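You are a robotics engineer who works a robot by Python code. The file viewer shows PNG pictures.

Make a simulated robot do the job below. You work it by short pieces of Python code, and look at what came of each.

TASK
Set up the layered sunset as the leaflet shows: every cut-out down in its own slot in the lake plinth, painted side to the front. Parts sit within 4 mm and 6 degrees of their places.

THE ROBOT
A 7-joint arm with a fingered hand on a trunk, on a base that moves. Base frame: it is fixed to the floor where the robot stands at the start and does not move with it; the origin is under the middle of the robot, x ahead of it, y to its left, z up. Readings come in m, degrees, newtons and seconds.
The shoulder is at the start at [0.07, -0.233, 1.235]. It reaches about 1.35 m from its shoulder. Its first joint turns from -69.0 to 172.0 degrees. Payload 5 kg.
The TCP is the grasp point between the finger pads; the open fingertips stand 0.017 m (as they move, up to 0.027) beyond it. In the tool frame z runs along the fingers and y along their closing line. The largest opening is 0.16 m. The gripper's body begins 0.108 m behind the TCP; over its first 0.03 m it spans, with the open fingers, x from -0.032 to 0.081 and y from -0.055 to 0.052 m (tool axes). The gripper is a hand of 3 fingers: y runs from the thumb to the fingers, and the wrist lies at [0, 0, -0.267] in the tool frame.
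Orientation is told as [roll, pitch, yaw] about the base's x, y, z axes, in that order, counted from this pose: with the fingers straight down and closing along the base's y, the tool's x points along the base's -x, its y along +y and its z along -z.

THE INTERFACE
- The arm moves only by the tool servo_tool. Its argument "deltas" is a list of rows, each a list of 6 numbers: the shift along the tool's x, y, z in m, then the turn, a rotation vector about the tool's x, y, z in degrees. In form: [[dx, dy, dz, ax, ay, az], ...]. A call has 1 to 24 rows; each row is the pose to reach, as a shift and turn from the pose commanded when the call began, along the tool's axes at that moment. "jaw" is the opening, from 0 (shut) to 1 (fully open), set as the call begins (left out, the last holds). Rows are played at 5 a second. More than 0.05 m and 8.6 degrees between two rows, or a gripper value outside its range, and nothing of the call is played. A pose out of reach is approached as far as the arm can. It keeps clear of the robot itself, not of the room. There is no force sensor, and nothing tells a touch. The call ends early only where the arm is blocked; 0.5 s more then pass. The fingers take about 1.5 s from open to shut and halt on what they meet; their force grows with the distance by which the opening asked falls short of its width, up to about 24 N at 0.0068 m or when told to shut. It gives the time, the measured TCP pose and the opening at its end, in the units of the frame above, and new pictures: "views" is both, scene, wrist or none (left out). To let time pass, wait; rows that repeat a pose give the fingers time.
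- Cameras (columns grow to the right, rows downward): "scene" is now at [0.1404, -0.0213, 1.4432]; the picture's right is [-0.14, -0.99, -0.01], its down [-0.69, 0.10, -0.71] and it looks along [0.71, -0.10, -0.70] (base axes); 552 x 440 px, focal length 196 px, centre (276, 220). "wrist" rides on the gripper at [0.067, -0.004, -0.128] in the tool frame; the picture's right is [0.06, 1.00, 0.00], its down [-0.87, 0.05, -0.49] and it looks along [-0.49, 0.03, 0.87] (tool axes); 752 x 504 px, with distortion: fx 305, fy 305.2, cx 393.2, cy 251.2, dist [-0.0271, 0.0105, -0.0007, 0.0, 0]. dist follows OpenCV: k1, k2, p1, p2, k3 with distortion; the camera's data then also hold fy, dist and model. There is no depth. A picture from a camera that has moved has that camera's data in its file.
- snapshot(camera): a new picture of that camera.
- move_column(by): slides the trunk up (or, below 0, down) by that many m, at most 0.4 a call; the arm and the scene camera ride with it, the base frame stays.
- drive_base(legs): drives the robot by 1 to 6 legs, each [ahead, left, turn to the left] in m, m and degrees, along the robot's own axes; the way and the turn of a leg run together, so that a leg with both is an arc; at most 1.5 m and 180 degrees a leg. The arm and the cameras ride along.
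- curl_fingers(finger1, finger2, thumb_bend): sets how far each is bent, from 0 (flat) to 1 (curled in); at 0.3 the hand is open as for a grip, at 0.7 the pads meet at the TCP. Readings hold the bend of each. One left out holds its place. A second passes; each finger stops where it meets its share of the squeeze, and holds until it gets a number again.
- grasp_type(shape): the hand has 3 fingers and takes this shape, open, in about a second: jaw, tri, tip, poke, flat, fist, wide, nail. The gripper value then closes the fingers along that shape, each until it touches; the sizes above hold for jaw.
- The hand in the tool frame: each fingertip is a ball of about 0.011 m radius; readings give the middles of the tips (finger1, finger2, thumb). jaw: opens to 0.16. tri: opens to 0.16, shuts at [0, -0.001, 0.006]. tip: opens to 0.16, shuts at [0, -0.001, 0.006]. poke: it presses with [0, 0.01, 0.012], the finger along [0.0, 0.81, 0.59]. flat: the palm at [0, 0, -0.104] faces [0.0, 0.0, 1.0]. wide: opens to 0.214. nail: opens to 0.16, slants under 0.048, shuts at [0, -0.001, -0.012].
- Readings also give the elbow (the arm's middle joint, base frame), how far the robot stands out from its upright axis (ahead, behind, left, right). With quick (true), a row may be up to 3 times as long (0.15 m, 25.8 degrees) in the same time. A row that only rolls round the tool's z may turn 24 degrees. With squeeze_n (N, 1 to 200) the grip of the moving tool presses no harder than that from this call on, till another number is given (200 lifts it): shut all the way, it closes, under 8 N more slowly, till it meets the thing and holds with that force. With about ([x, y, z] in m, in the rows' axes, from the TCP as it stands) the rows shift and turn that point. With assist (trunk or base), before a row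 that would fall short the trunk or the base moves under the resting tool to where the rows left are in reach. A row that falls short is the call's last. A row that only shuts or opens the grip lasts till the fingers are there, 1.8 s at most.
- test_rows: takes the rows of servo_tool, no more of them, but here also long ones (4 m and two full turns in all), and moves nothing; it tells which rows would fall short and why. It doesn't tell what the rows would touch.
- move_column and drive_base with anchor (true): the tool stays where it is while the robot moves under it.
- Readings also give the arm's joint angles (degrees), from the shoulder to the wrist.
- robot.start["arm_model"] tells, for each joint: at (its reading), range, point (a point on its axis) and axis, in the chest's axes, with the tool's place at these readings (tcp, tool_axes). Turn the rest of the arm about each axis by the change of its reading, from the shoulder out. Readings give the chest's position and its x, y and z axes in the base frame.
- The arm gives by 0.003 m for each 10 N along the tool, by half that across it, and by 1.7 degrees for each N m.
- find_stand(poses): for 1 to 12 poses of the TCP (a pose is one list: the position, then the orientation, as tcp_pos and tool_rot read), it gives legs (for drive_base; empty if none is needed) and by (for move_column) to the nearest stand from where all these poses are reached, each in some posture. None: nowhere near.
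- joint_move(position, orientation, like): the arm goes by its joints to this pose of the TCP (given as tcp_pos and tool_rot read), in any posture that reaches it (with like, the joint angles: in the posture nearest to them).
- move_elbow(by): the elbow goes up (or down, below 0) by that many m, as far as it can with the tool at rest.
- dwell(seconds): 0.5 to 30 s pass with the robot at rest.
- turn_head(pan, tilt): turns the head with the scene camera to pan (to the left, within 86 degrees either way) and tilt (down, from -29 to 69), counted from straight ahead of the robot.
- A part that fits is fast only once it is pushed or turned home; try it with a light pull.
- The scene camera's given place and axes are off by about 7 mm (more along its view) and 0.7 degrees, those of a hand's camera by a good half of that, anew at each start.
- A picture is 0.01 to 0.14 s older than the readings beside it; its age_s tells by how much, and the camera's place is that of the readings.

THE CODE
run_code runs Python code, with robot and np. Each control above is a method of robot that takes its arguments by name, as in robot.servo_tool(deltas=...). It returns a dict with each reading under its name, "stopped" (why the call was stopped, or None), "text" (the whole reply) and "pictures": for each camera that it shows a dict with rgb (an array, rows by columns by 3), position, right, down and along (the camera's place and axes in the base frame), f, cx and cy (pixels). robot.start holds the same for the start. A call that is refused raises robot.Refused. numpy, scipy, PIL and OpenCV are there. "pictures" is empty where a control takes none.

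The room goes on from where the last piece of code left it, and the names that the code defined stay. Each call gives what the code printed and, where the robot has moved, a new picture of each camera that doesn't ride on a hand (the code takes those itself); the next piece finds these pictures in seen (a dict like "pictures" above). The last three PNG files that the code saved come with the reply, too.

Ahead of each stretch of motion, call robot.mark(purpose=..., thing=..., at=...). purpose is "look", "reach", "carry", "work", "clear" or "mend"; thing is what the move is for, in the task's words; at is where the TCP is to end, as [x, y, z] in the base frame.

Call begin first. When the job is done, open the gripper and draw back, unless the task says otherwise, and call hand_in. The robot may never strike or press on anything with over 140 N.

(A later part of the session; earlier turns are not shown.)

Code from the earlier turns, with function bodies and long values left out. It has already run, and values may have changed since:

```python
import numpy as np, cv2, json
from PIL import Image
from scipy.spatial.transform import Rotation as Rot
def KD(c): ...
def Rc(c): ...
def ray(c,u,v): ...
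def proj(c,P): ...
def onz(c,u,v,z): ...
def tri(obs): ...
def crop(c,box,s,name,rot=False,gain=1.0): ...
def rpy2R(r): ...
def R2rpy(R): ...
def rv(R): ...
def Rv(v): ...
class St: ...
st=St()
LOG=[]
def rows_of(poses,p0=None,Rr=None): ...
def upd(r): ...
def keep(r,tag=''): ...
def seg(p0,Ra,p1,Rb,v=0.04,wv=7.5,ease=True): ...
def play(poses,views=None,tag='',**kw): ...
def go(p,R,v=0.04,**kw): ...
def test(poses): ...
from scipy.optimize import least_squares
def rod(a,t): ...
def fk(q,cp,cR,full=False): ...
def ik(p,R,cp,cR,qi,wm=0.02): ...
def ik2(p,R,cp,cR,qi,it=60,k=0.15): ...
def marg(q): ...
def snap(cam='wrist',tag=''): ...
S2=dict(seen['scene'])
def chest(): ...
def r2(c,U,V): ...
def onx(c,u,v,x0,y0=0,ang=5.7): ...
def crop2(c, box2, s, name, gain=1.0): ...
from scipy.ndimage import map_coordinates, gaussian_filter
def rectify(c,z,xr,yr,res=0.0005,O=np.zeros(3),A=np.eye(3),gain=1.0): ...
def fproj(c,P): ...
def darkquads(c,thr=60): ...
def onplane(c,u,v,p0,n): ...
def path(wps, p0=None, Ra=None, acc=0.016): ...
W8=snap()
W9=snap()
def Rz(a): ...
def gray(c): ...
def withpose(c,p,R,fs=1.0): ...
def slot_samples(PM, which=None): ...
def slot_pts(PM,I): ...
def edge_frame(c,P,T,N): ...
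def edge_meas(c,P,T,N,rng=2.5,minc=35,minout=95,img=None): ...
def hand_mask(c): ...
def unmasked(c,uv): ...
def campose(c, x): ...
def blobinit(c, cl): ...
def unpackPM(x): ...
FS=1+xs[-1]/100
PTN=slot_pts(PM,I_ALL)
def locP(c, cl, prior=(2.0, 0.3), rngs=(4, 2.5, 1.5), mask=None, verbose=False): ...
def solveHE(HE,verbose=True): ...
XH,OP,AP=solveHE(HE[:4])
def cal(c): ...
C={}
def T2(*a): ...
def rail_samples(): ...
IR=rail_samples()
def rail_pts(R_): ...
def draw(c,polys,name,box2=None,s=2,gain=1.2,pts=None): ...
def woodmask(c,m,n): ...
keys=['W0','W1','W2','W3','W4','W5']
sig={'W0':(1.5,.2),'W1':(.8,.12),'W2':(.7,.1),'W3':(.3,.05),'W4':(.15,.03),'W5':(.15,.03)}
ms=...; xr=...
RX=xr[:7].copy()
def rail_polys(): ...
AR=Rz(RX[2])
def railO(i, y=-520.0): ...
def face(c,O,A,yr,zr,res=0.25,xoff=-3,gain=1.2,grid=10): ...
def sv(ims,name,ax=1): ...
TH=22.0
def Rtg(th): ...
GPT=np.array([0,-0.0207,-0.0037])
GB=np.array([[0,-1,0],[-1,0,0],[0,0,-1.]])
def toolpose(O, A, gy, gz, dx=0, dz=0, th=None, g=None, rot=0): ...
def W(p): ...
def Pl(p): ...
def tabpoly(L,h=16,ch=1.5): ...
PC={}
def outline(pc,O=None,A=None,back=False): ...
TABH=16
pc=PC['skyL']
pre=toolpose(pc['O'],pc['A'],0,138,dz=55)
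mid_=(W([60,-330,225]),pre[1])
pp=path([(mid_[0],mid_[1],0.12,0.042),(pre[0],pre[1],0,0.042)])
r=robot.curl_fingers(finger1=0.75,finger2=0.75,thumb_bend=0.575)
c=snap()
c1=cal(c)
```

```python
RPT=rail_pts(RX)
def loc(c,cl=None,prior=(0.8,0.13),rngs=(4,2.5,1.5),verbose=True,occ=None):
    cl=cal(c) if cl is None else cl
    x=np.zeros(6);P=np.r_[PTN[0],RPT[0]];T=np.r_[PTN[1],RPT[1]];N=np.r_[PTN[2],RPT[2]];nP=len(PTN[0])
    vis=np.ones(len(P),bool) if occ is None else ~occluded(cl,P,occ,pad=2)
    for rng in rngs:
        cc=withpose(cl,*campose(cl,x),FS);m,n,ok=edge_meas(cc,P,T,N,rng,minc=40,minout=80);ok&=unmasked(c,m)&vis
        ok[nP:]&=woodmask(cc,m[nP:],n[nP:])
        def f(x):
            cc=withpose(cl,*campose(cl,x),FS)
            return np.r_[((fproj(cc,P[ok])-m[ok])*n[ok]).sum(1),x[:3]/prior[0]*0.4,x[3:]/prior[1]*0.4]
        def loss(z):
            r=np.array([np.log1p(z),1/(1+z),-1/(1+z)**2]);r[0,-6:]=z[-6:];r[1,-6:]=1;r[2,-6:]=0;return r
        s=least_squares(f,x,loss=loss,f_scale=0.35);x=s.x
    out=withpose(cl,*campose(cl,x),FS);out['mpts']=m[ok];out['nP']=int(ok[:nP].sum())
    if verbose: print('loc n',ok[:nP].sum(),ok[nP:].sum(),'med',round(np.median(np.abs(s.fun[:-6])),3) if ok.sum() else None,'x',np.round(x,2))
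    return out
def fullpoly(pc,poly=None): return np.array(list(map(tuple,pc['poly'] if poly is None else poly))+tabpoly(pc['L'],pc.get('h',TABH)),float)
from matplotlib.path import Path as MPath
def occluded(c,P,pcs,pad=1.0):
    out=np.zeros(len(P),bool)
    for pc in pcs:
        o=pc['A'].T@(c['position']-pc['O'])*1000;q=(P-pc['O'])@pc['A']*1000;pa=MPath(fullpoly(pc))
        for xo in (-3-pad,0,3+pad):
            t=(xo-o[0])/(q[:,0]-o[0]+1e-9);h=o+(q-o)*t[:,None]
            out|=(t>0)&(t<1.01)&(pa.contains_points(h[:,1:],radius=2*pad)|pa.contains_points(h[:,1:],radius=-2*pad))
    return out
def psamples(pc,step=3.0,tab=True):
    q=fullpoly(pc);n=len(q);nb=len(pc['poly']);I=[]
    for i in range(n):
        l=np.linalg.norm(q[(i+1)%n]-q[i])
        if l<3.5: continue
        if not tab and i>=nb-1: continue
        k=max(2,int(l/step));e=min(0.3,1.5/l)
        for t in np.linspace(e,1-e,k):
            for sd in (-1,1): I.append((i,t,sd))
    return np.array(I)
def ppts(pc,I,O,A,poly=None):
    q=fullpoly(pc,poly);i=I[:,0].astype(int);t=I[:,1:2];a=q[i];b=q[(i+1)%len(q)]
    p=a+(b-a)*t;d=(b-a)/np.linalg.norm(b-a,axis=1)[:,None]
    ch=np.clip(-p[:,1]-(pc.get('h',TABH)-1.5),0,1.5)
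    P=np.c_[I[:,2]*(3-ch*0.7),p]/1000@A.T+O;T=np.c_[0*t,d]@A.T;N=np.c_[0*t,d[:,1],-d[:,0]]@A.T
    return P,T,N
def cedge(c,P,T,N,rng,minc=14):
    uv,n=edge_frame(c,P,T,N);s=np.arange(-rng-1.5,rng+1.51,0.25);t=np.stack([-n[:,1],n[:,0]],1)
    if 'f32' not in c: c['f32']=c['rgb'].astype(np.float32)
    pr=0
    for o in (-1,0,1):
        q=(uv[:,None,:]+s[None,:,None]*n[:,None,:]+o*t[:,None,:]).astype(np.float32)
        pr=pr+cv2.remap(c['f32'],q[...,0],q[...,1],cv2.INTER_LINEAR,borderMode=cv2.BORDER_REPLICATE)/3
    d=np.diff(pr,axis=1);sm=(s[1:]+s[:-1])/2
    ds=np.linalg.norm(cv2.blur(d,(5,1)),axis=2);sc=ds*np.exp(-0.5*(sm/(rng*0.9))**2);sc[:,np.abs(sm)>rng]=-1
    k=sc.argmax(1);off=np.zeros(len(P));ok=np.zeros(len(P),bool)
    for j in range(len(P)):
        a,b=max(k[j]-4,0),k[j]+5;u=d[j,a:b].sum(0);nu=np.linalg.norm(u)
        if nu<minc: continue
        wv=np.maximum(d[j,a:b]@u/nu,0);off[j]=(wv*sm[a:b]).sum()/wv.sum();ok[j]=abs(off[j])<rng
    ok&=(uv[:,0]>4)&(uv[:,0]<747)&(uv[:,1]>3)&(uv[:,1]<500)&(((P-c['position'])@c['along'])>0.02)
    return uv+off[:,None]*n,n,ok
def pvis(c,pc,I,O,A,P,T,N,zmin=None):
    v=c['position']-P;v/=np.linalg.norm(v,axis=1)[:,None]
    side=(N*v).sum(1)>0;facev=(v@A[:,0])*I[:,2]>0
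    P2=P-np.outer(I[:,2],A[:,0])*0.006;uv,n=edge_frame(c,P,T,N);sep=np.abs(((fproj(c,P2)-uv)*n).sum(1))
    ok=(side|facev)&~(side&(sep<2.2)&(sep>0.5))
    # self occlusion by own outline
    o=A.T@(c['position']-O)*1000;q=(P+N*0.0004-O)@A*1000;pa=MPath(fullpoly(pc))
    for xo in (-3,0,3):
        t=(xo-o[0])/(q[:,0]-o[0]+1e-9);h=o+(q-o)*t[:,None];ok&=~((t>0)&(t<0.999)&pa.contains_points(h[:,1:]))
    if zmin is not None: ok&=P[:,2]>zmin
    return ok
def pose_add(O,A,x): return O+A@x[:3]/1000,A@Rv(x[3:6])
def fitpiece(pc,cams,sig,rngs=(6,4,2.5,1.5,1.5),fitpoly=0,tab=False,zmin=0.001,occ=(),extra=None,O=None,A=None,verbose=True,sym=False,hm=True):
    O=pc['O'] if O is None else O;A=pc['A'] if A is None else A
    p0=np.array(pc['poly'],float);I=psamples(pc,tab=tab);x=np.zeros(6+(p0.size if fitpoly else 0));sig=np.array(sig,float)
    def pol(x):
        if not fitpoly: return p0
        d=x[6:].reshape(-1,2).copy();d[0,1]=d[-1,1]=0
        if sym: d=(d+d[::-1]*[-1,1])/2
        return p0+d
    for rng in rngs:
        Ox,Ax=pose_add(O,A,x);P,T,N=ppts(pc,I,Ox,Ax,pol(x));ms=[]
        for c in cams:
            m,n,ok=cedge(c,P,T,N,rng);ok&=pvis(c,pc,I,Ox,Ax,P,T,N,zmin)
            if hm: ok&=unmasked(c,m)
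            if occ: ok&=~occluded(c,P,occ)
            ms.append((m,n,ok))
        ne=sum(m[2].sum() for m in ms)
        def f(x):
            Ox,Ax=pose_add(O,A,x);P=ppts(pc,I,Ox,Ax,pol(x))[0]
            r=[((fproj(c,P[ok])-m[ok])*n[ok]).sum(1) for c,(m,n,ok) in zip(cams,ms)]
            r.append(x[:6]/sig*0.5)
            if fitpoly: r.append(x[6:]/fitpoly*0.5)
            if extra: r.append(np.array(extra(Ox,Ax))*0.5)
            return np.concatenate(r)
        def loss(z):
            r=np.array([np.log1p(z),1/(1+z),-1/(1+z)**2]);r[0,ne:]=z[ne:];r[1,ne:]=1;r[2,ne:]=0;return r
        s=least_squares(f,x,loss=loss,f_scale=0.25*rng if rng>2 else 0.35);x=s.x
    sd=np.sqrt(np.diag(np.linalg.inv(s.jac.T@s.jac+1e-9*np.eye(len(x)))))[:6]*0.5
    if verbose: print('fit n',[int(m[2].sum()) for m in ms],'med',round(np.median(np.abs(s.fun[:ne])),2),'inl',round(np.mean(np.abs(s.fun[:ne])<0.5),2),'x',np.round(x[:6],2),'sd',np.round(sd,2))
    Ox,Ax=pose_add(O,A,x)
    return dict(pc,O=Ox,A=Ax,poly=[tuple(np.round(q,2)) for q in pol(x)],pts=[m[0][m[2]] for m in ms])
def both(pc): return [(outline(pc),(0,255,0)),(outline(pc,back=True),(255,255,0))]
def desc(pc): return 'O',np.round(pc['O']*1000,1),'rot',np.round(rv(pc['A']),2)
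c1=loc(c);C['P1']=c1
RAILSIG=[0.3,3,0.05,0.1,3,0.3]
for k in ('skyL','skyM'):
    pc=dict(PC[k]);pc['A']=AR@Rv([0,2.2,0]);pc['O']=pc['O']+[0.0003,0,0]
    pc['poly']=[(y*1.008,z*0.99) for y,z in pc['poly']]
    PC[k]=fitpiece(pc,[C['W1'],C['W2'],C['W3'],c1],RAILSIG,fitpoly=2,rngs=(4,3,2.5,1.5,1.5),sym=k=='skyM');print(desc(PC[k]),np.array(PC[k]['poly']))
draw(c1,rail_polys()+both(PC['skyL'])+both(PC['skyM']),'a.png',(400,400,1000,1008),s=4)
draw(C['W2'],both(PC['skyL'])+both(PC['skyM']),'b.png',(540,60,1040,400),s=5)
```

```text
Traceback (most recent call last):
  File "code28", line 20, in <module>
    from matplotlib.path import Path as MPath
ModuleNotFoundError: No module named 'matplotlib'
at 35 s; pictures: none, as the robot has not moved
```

```python
def inpoly(q,p,pad=0):
    a=q[None];b=np.roll(q,-1,0)[None];x=p[:,None,0];y=p[:,None,1]
    cr=((a[...,1]>y)!=(b[...,1]>y))&(x<(b[...,0]-a[...,0])*(y-a[...,1])/(b[...,1]-a[...,1]+1e-12)+a[...,0])
    ins=cr.sum(1)%2==1
    if pad>0:
        d=b-a;t=np.clip(((p[:,None]-a)*d).sum(2)/((d*d).sum(2)+1e-12),0,1)
        ins|=np.linalg.norm(p[:,None]-a-d*t[...,None],axis=2).min(1)<pad
    return ins
def occluded(c,P,pcs,pad=1.0):
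    out=np.zeros(len(P),bool)
    for pc in pcs:
        o=pc['A'].T@(c['position']-pc['O'])*1000;q=(P-pc['O'])@pc['A']*1000;pa=fullpoly(pc)
        for xo in (-3-pad,0,3+pad):
            t=(xo-o[0])/(q[:,0]-o[0]+1e-9);h=o+(q-o)*t[:,None]
            out|=(t>0)&(t<1.01)&inpoly(pa,h[:,1:],pad)
    return out
def psamples(pc,step=3.0,tab=True):
    q=fullpoly(pc);n=len(q);nb=len(pc['poly']);I=[]
    for i in range(n):
        l=np.linalg.norm(q[(i+1)%n]-q[i])
        if l<3.5: continue
        if not tab and i>=nb-1: continue
        k=max(2,int(l/step));e=min(0.3,1.5/l)
        for t in np.linspace(e,1-e,k):
            for sd in (-1,1): I.append((i,t,sd))
    return np.array(I)
def ppts(pc,I,O,A,poly=None):
    q=fullpoly(pc,poly);i=I[:,0].astype(int);t=I[:,1:2];a=q[i];b=q[(i+1)%len(q)]
    p=a+(b-a)*t;d=(b-a)/np.linalg.norm(b-a,axis=1)[:,None]
    ch=np.clip(-p[:,1]-(pc.get('h',TABH)-1.5),0,1.5)
    P=np.c_[I[:,2]*(3-ch*0.7),p]/1000@A.T+O;T=np.c_[0*t,d]@A.T;N=np.c_[0*t,d[:,1],-d[:,0]]@A.T
    return P,T,N
def cedge(c,P,T,N,rng,minc=14):
    uv,n=edge_frame(c,P,T,N);s=np.arange(-rng-1.5,rng+1.51,0.25);t=np.stack([-n[:,1],n[:,0]],1)
    if 'f32' not in c: c['f32']=c['rgb'].astype(np.float32)
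    pr=0
    for o in (-1,0,1):
        q=(uv[:,None,:]+s[None,:,None]*n[:,None,:]+o*t[:,None,:]).astype(np.float32)
        pr=pr+cv2.remap(c['f32'],q[...,0],q[...,1],cv2.INTER_LINEAR,borderMode=cv2.BORDER_REPLICATE)/3
    d=np.diff(pr,axis=1);sm=(s[1:]+s[:-1])/2
    ds=np.linalg.norm(cv2.blur(d,(5,1)),axis=2);sc=ds*np.exp(-0.5*(sm/(rng*0.9))**2);sc[:,np.abs(sm)>rng]=-1
    k=sc.argmax(1);off=np.zeros(len(P));ok=np.zeros(len(P),bool)
    for j in range(len(P)):
        a,b=max(k[j]-4,0),k[j]+5;u=d[j,a:b].sum(0);nu=np.linalg.norm(u)
        if nu<minc: continue
        wv=np.maximum(d[j,a:b]@u/nu,0);off[j]=(wv*sm[a:b]).sum()/wv.sum();ok[j]=abs(off[j])<rng
    ok&=(uv[:,0]>4)&(uv[:,0]<747)&(uv[:,1]>3)&(uv[:,1]<500)&(((P-c['position'])@c['along'])>0.02)
    return uv+off[:,None]*n,n,ok
def pvis(c,pc,I,O,A,P,T,N,zmin=None):
    v=c['position']-P;v/=np.linalg.norm(v,axis=1)[:,None]
    side=(N*v).sum(1)>0;facev=(v@A[:,0])*I[:,2]>0
    P2=P-np.outer(I[:,2],A[:,0])*0.006;uv,n=edge_frame(c,P,T,N);sep=np.abs(((fproj(c,P2)-uv)*n).sum(1))
    ok=(side|facev)&~(side&(sep<2.2)&(sep>0.5))
    o=A.T@(c['position']-O)*1000;q=(P+N*0.0004-O)@A*1000;pa=fullpoly(pc)
    for xo in (-3,0,3):
        t=(xo-o[0])/(q[:,0]-o[0]+1e-9);h=o+(q-o)*t[:,None];ok&=~((t>0)&(t<0.999)&inpoly(pa,h[:,1:]))
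    if zmin is not None: ok&=P[:,2]>zmin
    return ok
def pose_add(O,A,x): return O+A@x[:3]/1000,A@Rv(x[3:6])
def fitpiece(pc,cams,sig,rngs=(6,4,2.5,1.5,1.5),fitpoly=0,tab=False,zmin=0.001,occ=(),extra=None,O=None,A=None,verbose=True,sym=False,hm=True):
    O=pc['O'] if O is None else O;A=pc['A'] if A is None else A
    p0=np.array(pc['poly'],float);I=psamples(pc,tab=tab);x=np.zeros(6+(p0.size if fitpoly else 0));sig=np.array(sig,float)
    def pol(x):
        if not fitpoly: return p0
        d=x[6:].reshape(-1,2).copy();d[0,1]=d[-1,1]=0
        if sym: d=(d+d[::-1]*[-1,1])/2
        return p0+d
    for rng in rngs:
        Ox,Ax=pose_add(O,A,x);P,T,N=ppts(pc,I,Ox,Ax,pol(x));ms=[]
        for c in cams:
            m,n,ok=cedge(c,P,T,N,rng);ok&=pvis(c,pc,I,Ox,Ax,P,T,N,zmin)
            if hm: ok&=unmasked(c,m)
            if occ: ok&=~occluded(c,P,occ)
            ms.append((m,n,ok))
        ne=sum(m[2].sum() for m in ms)
        def f(x):
            Ox,Ax=pose_add(O,A,x);P=ppts(pc,I,Ox,Ax,pol(x))[0]
            r=[((fproj(c,P[ok])-m[ok])*n[ok]).sum(1) for c,(m,n,ok) in zip(cams,ms)]
            r.append(x[:6]/sig*0.5)
            if fitpoly: r.append(x[6:]/fitpoly*0.5)
            if extra: r.append(np.array(extra(Ox,Ax))*0.5)
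            return np.concatenate(r)
        def loss(z):
            r=np.array([np.log1p(z),1/(1+z),-1/(1+z)**2]);r[0,ne:]=z[ne:];r[1,ne:]=1;r[2,ne:]=0;return r
        s=least_squares(f,x,loss=loss,f_scale=0.25*rng if rng>2 else 0.35);x=s.x
    sd=np.sqrt(np.diag(np.linalg.inv(s.jac.T@s.jac+1e-9*np.eye(len(x)))))[:6]*0.5
    if verbose: print('fit n',[int(m[2].sum()) for m in ms],'med',round(np.median(np.abs(s.fun[:ne])),2),'inl',round(np.mean(np.abs(s.fun[:ne])<0.5),2),'x',np.round(x[:6],2),'sd',np.round(sd,2))
    Ox,Ax=pose_add(O,A,x)
    return dict(pc,O=Ox,A=Ax,poly=[tuple(np.round(q,2)) for q in pol(x)],pts=[m[0][m[2]] for m in ms])
def both(pc): return [(outline(pc),(0,255,0)),(outline(pc,back=True),(255,255,0))]
def desc(pc): return 'O '+str(np.round(pc['O']*1000,1))+' rot '+str(np.round(rv(pc['A']),2))
c1=loc(LOG[-1]);C['P1']=c1
RAILSIG=[0.3,3,0.05,0.1,3,0.3]
for k in ('skyL','skyM'):
    pc=dict(PC[k]);pc['A']=AR@Rv([0,2.2,0]);pc['O']=pc['O']+[0.0003,0,0]
    pc['poly']=[(y*1.008,z*0.99) for y,z in pc['poly']]
    PC[k]=fitpiece(pc,[C['W1'],C['W2'],C['W3'],c1],RAILSIG,fitpoly=2,rngs=(4,3,2.5,1.5,1.5),sym=k=='skyM');print(desc(PC[k]),np.array(PC[k]['poly']))
draw(c1,rail_polys()+both(PC['skyL'])+both(PC['skyM']),'a.png',(400,400,1000,1008),s=4)
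draw(C['W2'],both(PC['skyL'])+both(PC['skyM']),'b.png',(540,60,1040,400),s=5)
```

```text
loc n 19 168 med 0.093 x [ 1.72 -0.38 -1.27  0.08  0.11 -0.04]
fit n [0, 93, 29, 58] med 0.11 inl 0.96 x [ 0.01  0.39  0.   -0.01 -0.81 -0.15] sd [0.29 0.86 0.05 0.1  0.15 0.25]
O [ 213.1 -561.9   -1.1] rot [-0.01  1.39  0.16] [[ 58.78   0.  ]
 [ 58.9  133.03]
 [  4.8  163.16]
 [-48.6  175.51]
 [-58.88 175.65]
 [-59.28   0.  ]]
fit n [186, 167, 13, 25] med 0.11 inl 0.92 x [ 0.23 -0.85  0.   -0.   -0.69 -0.04] sd [0.26 0.09 0.05 0.04 0.12 0.16]
O [ 214.1 -706.4   -1.1] rot [-0.01  1.51  0.28] [[ 59.24   0.  ]
 [ 58.91 177.11]
 [ 18.45 188.24]
 [-18.45 188.24]
 [-58.91 177.11]
 [-59.24   0.  ]]
at 35 s; pictures: a.png, b.png
```

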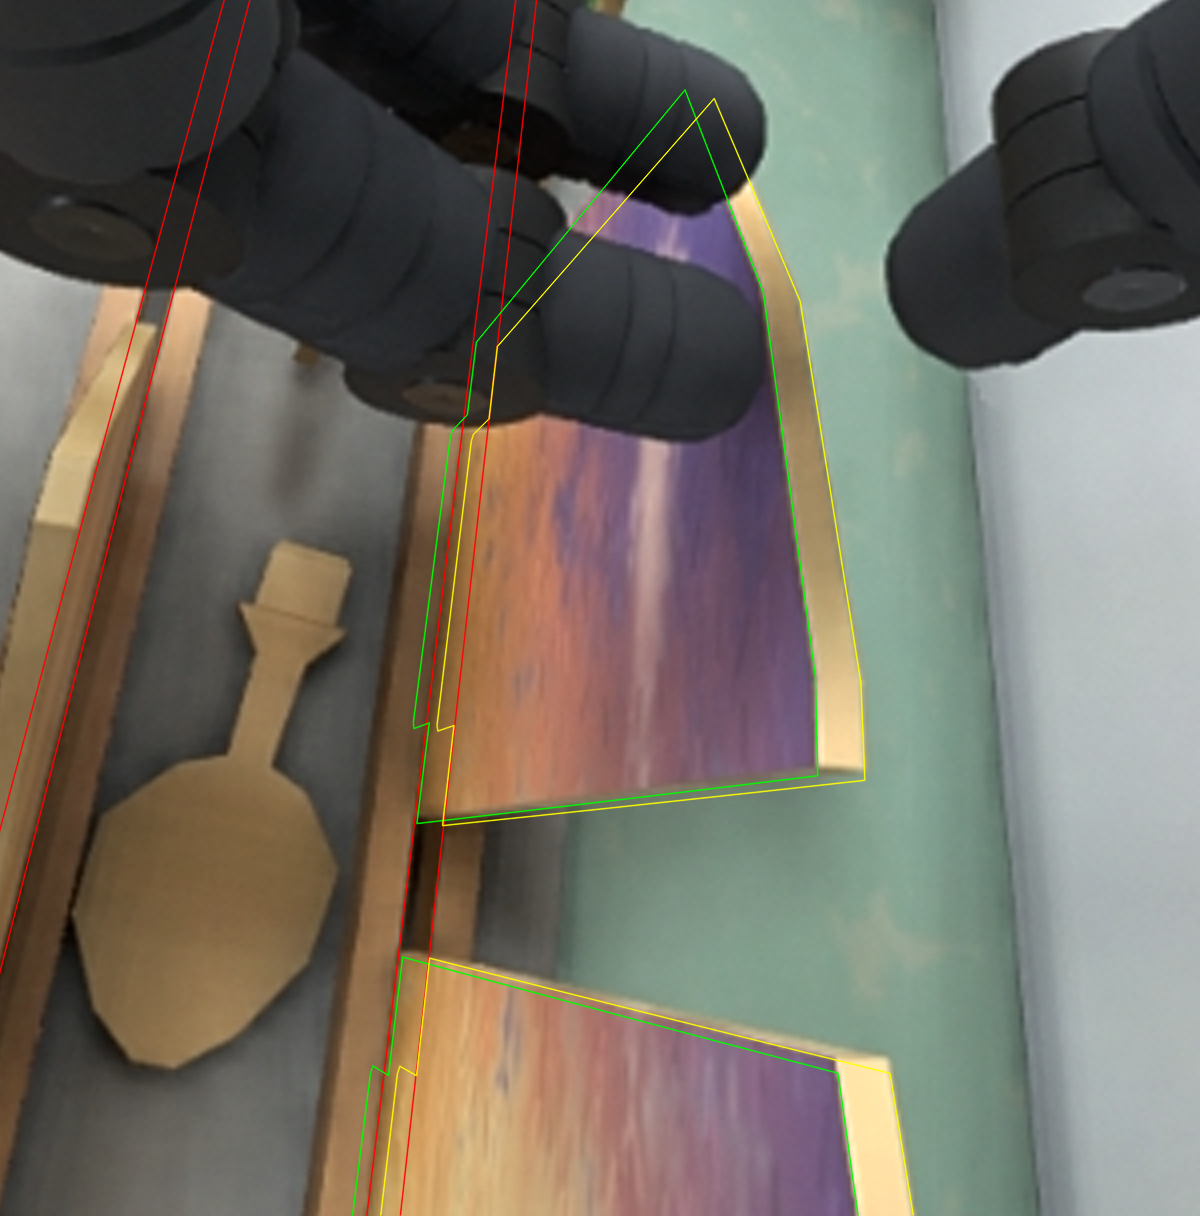

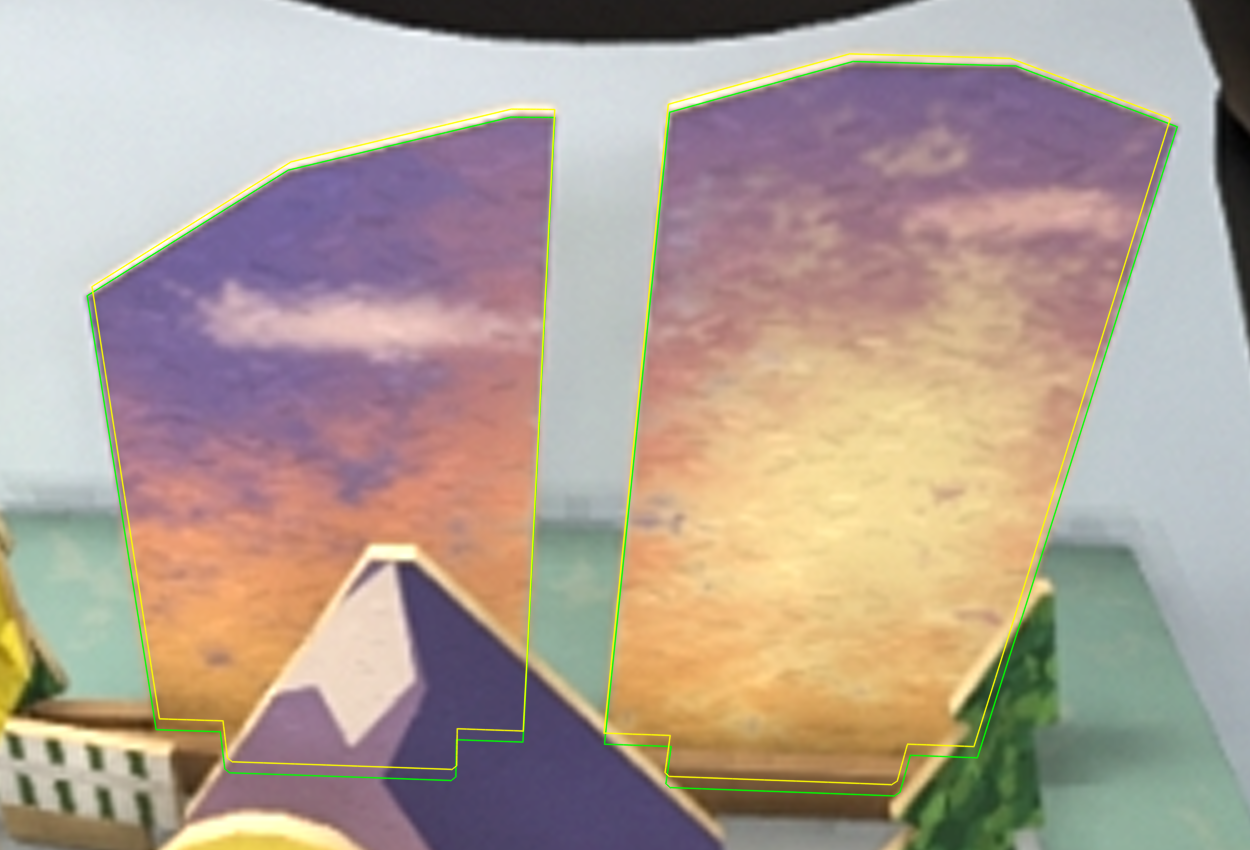

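```python
WL=[c for c in LOG if c['cam']=='wrist']
PCT0=np.mean([c['tR'].T@(c['position']-c['tp']) for c in WL],0);MCT0=Rot.from_matrix([c['tR'].T@Rc(c) for c in WL]).mean().as_matrix()
print(PCT0,rv(MCT0))
def camtool(): return PCT0+MCT0@XH[:3]/1000,MCT0@Rv(XH[3:])
def sphere(c,ctr,r=0.011,n=41):
    d=(ctr-c['position']);D=np.linalg.norm(d);d/=D;e1=np.cross(d,[1,0,0]);e1/=np.linalg.norm(e1);e2=np.cross(d,e1);th=np.linspace(0,2*np.pi,n)
    return ctr+r*D/np.sqrt(D*D-r*r)*(np.outer(np.cos(th),e1)+np.outer(np.sin(th),e2))
ims=[]
for c in (W8,W9,LOG[-1]):
    ct=withpose(c,*camtool(),FS)
    draw(ct,[sphere(ct,np.array(t),0.0095) for t in c['tips']],'t.png',(560,400,980,660),s=5,gain=1.6);ims.append(np.array(Image.open('t.png')))
sv(ims,'a.png',0)
import os;os.remove('t.png')
```

```text
[ 0.0665 -0.0043 -0.1286] [-23.6136 -22.1941  84.338 ]
at 35 s; pictures: a.png
```

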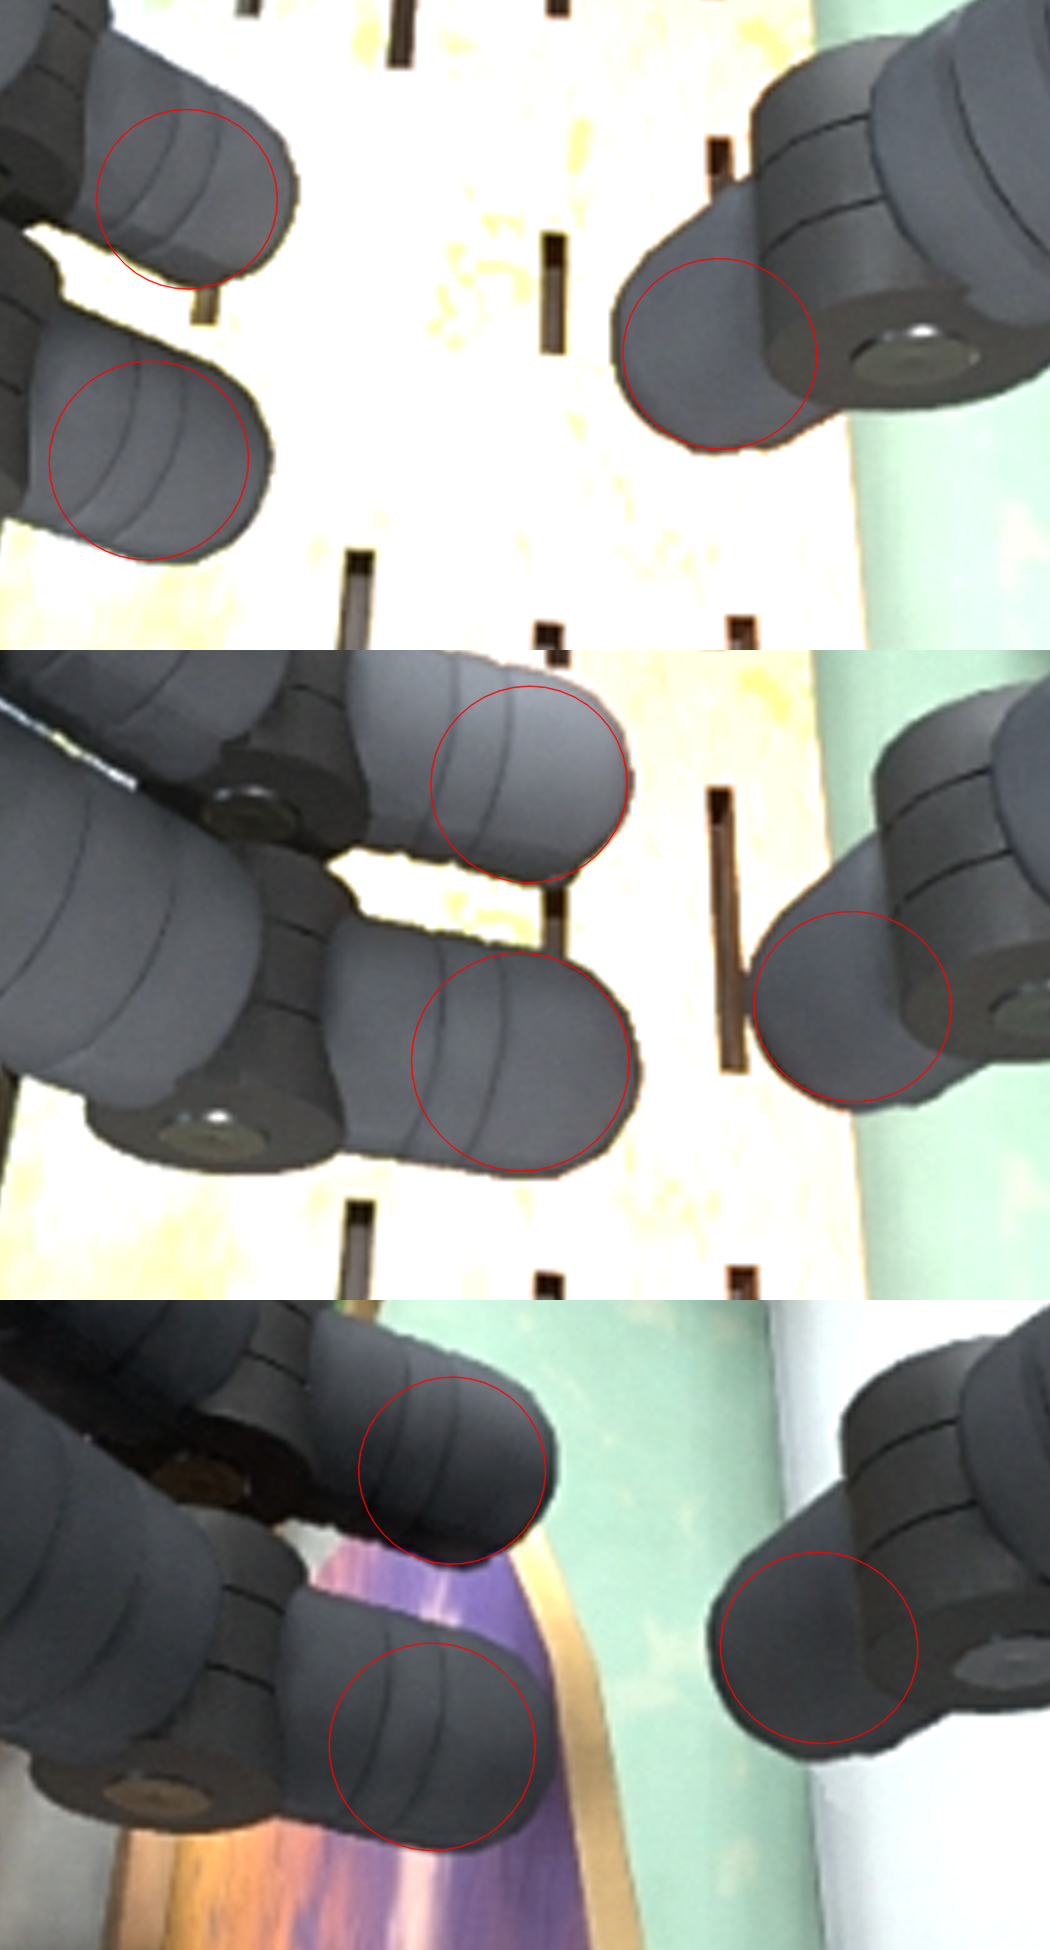

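```python
def tool_from_cam(cl):
    pc_,Rc_=camtool();R=AP@Rc(cl)@Rc_.T;return OP+AP@cl['position']-R@pc_,R
def set_off(cl,k=1.0):
    p,R=tool_from_cam(cl);st.dp=(st.p-p)*k;st.dR=Rv(rv(st.R@R.T)*k);print('offset mm',np.round(st.dp*1000,1),'deg',np.round(rv(st.dR),2))
def cmd(pR): return pR[0]+st.dp,st.dR@pR[1]
def curl(f,t):
    r=robot.curl_fingers(finger1=f,finger2=f,thumb_bend=t);upd(r);print('bend',r['bend'],'tips',r['fingertips'],'w',r['gripper_width'],r['stopped'] or '')
set_off(c1,0.6)
pc=PC['skyL']
a=cmd(toolpose(pc['O'],pc['A'],0,138,dz=45));b=cmd(toolpose(pc['O'],pc['A'],0,138))
play(path([(a[0],a[1],0.005,0.01),(b[0],b[1],0,0.014)]),squeeze_n=15)
c=snap();c2=loc(c)
curl(0.85,0.61)
c=snap();c3=loc(c)
ims=[]
for cc in (c2,c3):
    draw(cc,both(pc),'a.png',(400,200,1300,1008),s=2);ims.append(np.array(Image.open('a.png')))
sv(ims,'a.png')
```

```text
offset mm [1.6 1.1 0.1] deg [-0.03 -0.13  0.11]
t 36.8 p [ 0.872  -0.3354  1.0067] err mm [-0.6 -0.7  1.4] deg [ 0.07 -0.02 -0.18] w 0.0261
loc n 7 125 med 0.088 x [ 1.56  0.51 -0.21  0.11 -0.04 -0.05]
bend [0.79, 0.79, 0.61] tips [[0.0148, -0.0081, -0.0075], [-0.0143, -0.0078, -0.0061], [-0.0008, -0.0303, 0.0048]] w 0.0149 
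loc n 1 133 med 0.111 x [ 2.58 -0.35 -0.27  0.12  0.11 -0.1 ]
at 38 s; pictures: scene, a.png
```

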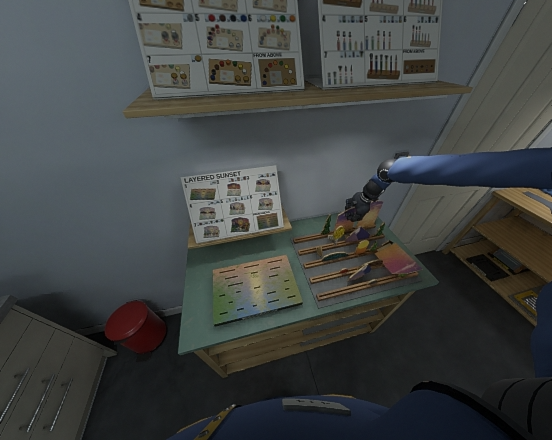

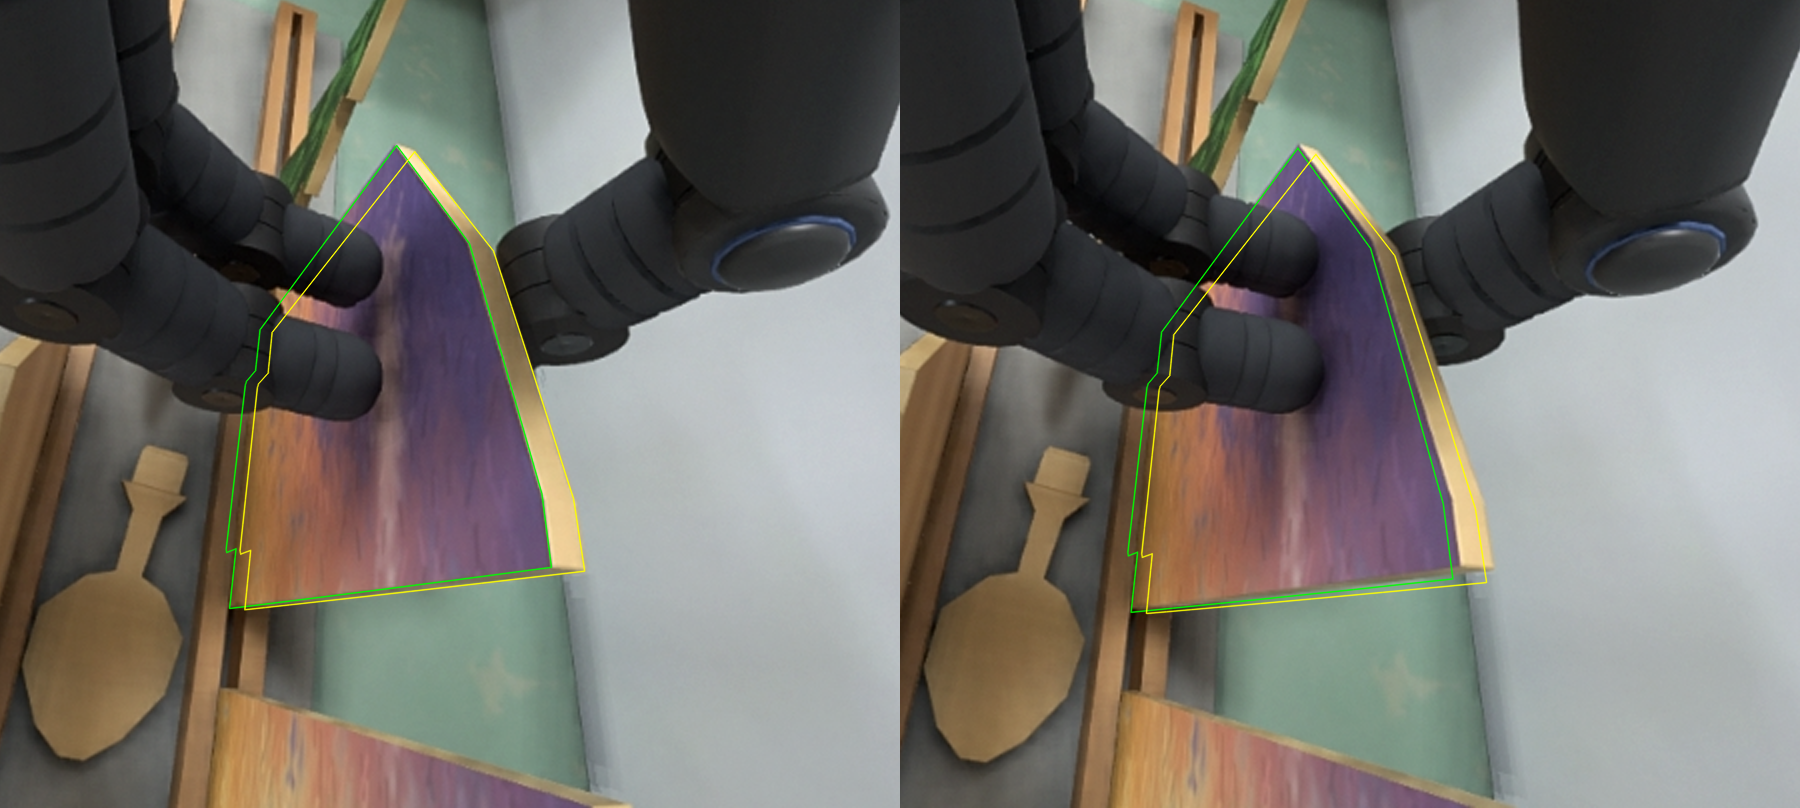

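```python
for x in (0.78,0.80,0.82,0.84):
    a=onx(S2,152.5,97,x+0.02);b=onx(S2,304,87.5,x+0.02);print(x,np.linalg.norm(a-b),Pl(onx(S2,124,116,x)),Pl(onx(S2,470,91,x)))
sv([face(C['W3'],railO(2,0),AR,(-600,-380),(-10,180)),face(C['W2'],railO(2,0),AR,(-780,-480),(-10,180))],'a.png')
sv([face(C['W3'],railO(3,0),AR,(-520,-340),(-10,110)),face(C['W2'],railO(3,0),AR,(-790,-500),(-10,110))],'b.png')
cp,cR=chest();print(Pl(fk(np.array(st.last['joint angles']),cp,cR,True)[2][4]),Pl(st.mp))
```

```text
0.78 0.41085595626561383 [143.0885 252.7579 683.5909] [ 141.0125 -842.5631  680.0878]
0.8 0.42364366251457747 [163.0021 260.7648 678.4513] [ 160.8595 -869.7428  674.8357]
0.82 0.436431368763541 [182.9157 268.7717 673.3118] [ 180.7064 -896.9224  669.5836]
0.84 0.44921907501250463 [202.8294 276.7786 668.1723] [ 200.5533 -924.102   664.3316]
[  75.613  -563.7949  471.875 ] [ 199.6468 -561.0744  127.0352]
at 38 s; pictures: b.png
```

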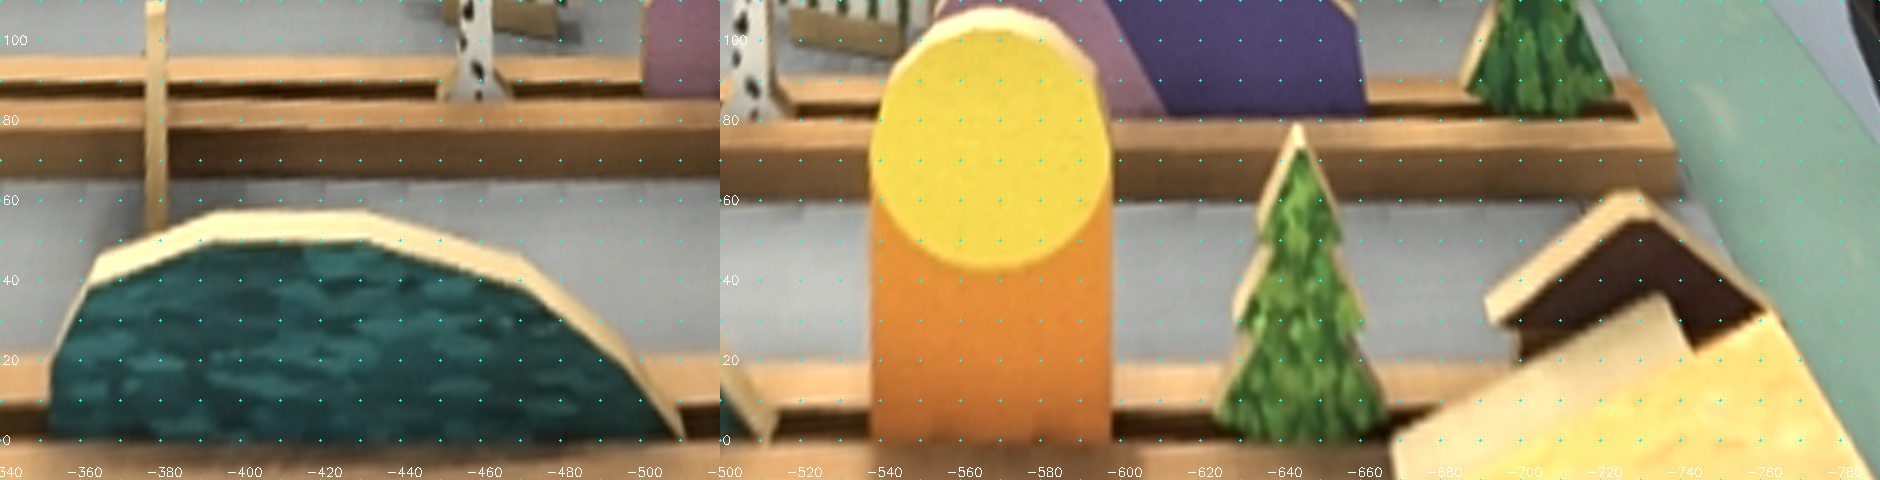

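```python
def inhand(pc,cl): return Rc(cl).T@(pc['O']-cl['position']),Rc(cl).T@pc['A']
def fromhand(H,cl): return cl['position']+Rc(cl)@H[0],Rc(cl)@H[1]
def Htool(H):
    p,R=camtool();return p+R@H[0],R@H[1]
def Hdesc(H):
    O,A=Htool(H);E=rv((Rtg(TH)@GB.T).T@A);g=A.T@(GPT-O)*1000
    return 'grip point in piece '+str(np.round(g,1))+' piece rot in hand '+str(np.round(E,2))
def carry_pose(H,O,A):
    Ot,At=Htool(H);R=AP@A@At.T;return OP+AP@O-R@Ot,R
pc=fitpiece(PC['skyL'],[c3],[0.3,3,0.3,0.2,1,0.5],rngs=(6,4,2.5,1.5))
H=inhand(pc,c3);print(Hdesc(H))
robot.mark(purpose='carry',thing='left sky panel',at=[float(x) for x in carry_pose(H,np.array([.1,.12,0]),np.eye(3))[0]])
up=AP@pc['A'][:,2]
play(path([(st.p+up*0.022,st.R,0.0,0.008),(st.p+up*0.045,st.R,0,0.015)]))
c=snap();c4=loc(c)
O,A=fromhand(H,c4)
pc=fitpiece(PC['skyL'],[c4],[3,2,1,1,3,1.5],O=O,A=A,tab=True,zmin=None,rngs=(8,6,4,2.5,1.5));H=inhand(pc,c4);print(Hdesc(H),desc(pc),st.last['fingertips'])
draw(c4,both(pc),'a.png',(500,320,1060,860),s=5,gain=1.5)
crop2(c4,(540,560,760,860),8,'b.png',1.6)
```

```text
fit n [101] med 0.13 inl 0.96 x [0.08 0.7  0.89 0.01 0.12 0.45] sd [0.29 0.29 0.17 0.1  0.12 0.11]
grip point in piece [ -0.2  -0.3 137.4] piece rot in hand [ 0.18 -0.04  0.46]
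t 39.6 p [ 0.8728 -0.3344  1.0501] err mm [-0.9  0.1 -0.2] deg [-0.04  0.06 -0.28] w 0.0148
loc n 4 204 med 0.09 x [ 1.82  0.43  0.54  0.11 -0.01 -0.05]
fit n [159] med 0.19 inl 0.89 x [11.68  0.98  1.25  0.11 -4.97 -0.72] sd [1.33 0.3  0.2  0.08 0.46 0.25]
grip point in piece [ -0.1  -1.1 136.7] piece rot in hand [ 0.32 -5.01 -0.26] O [ 226.7 -561.    46. ] rot [ 0.22 -3.75 -0.16] [[0.0153, -0.0094, -0.0076], [-0.0146, -0.0091, -0.0072], [-0.0008, -0.0303, 0.0048]]
at 40 s; pictures: scene, a.png, b.png
```

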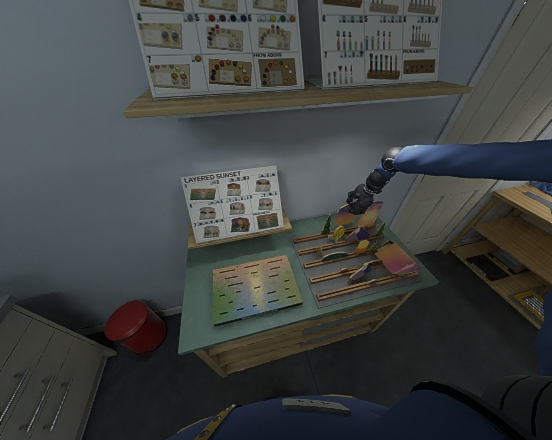

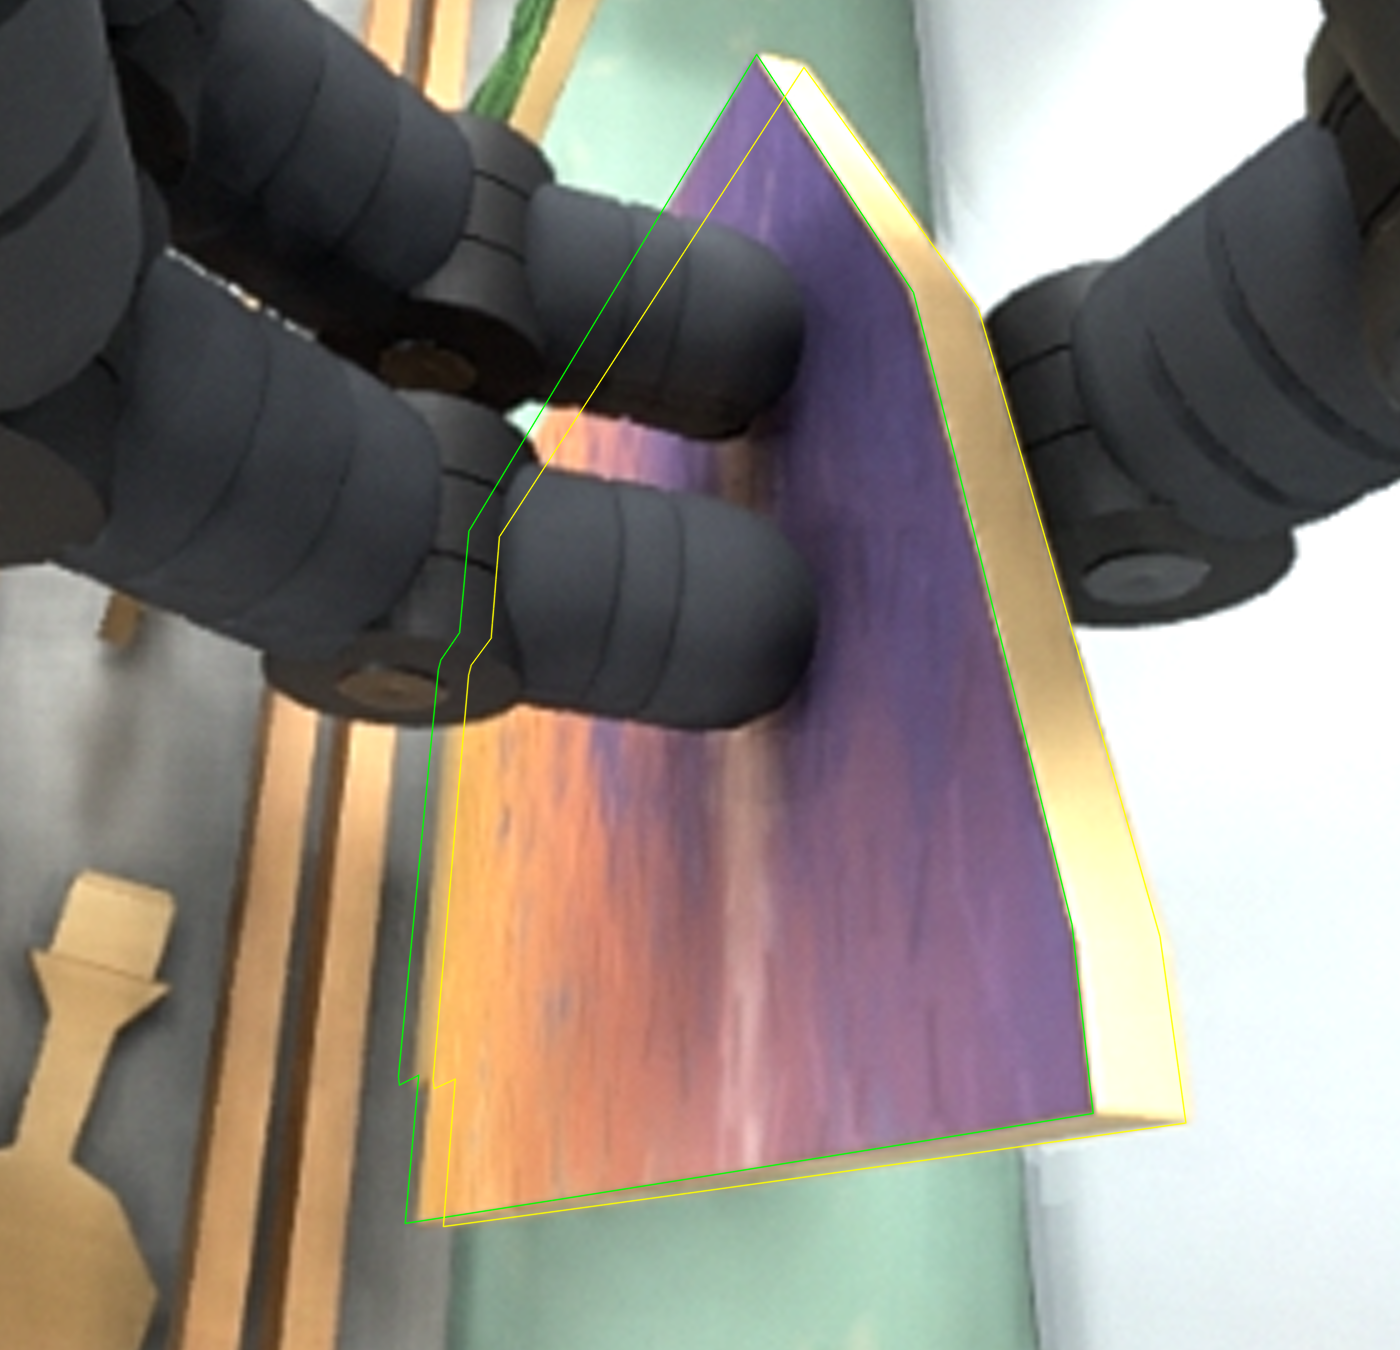

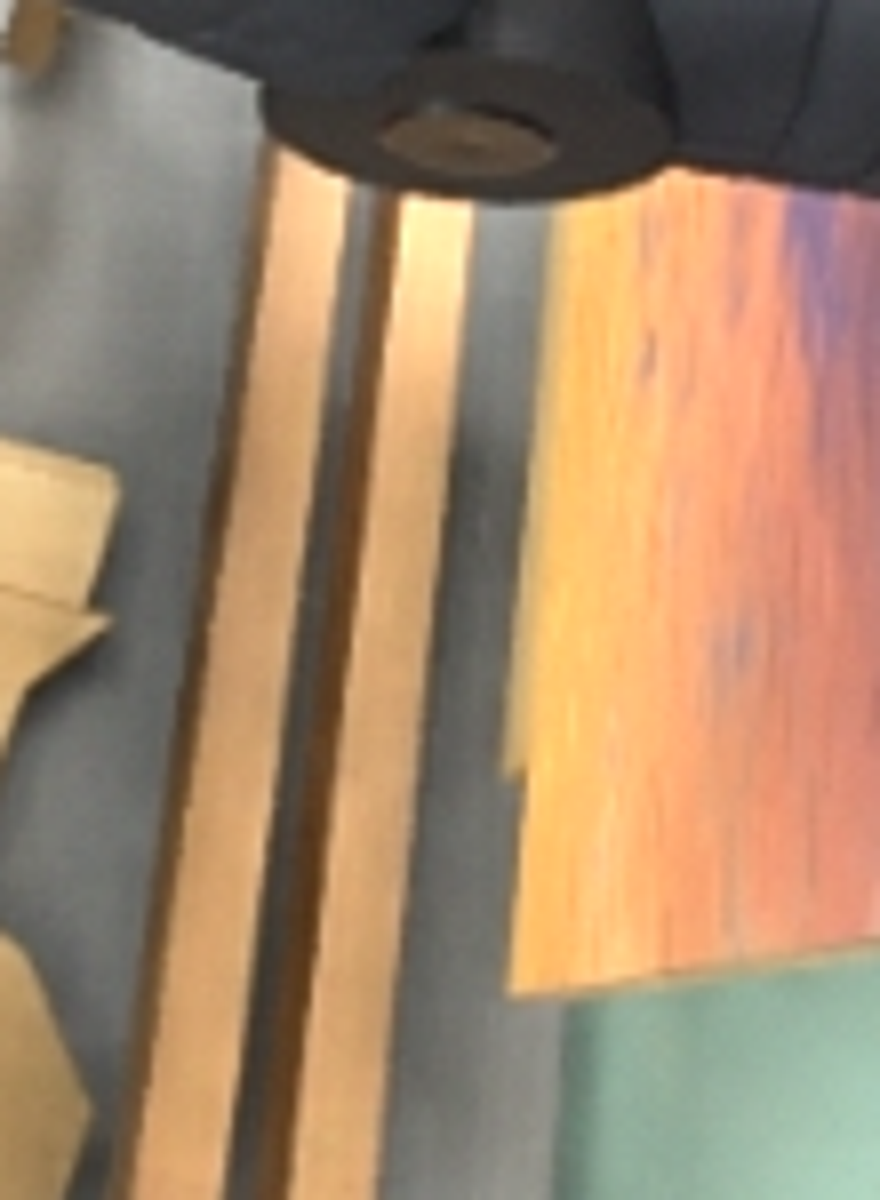

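```python
print('mt top L',T2('W2',443,613,'W3',946,722,'W1',141,617))
print('mt botL',T2('W2',347,721,'W3',698,825,'W1',131,696))
print('mt botR',T2('W2',611,695,'W3',1009,788,'W1',361,652))
print('mt tab botR',T2('W2',539,711,'W1',307,669))
print('mt tab botL',T2('W2',439,724,'W3',790,820,'W1',220,688))
a=tri([r2(C['W2'],347,721),r2(C['W3'],698,825),r2(C['W1'],131,696)])[0];b=tri([r2(C['W2'],611,695),r2(C['W3'],1009,788),r2(C['W1'],361,652)])[0]
ang=np.degrees(np.arctan2(-(a-b)[0],(a-b)[1]));Am=Rz(ang);Om=(a+b)/2+Am@[0.003,0,0];Om[2]=0;print(ang,Om)
sv([face(C[k],Om,Am,(-75,75),(-30,100)) for k in ('W1','W2','W3')],'a.png')
Image.fromarray(np.hstack([rectify(cc,-0.013,(0.12,0.22),(-0.69,-0.53),0.0002,gain=1.4) for cc in (c1,c2)])).save('b.png')
```

```text
mt top L (array([ -80.6, -504.6,   91.7]), np.float64(0.6))
mt botL (array([ -93.8, -428.3,   -0.3]), np.float64(0.4))
mt botR (array([ -73.3, -558.9,    0.8]), np.float64(1.5))
mt tab botR (array([ -76.9, -517.2,  -17.9]), np.float64(0.2))
mt tab botL (array([ -87.2, -467.6,  -15.6]), np.float64(0.5))
8.929684503339132 [-0.0806 -0.4931  0.    ]
at 40 s; pictures: a.png, b.png
```

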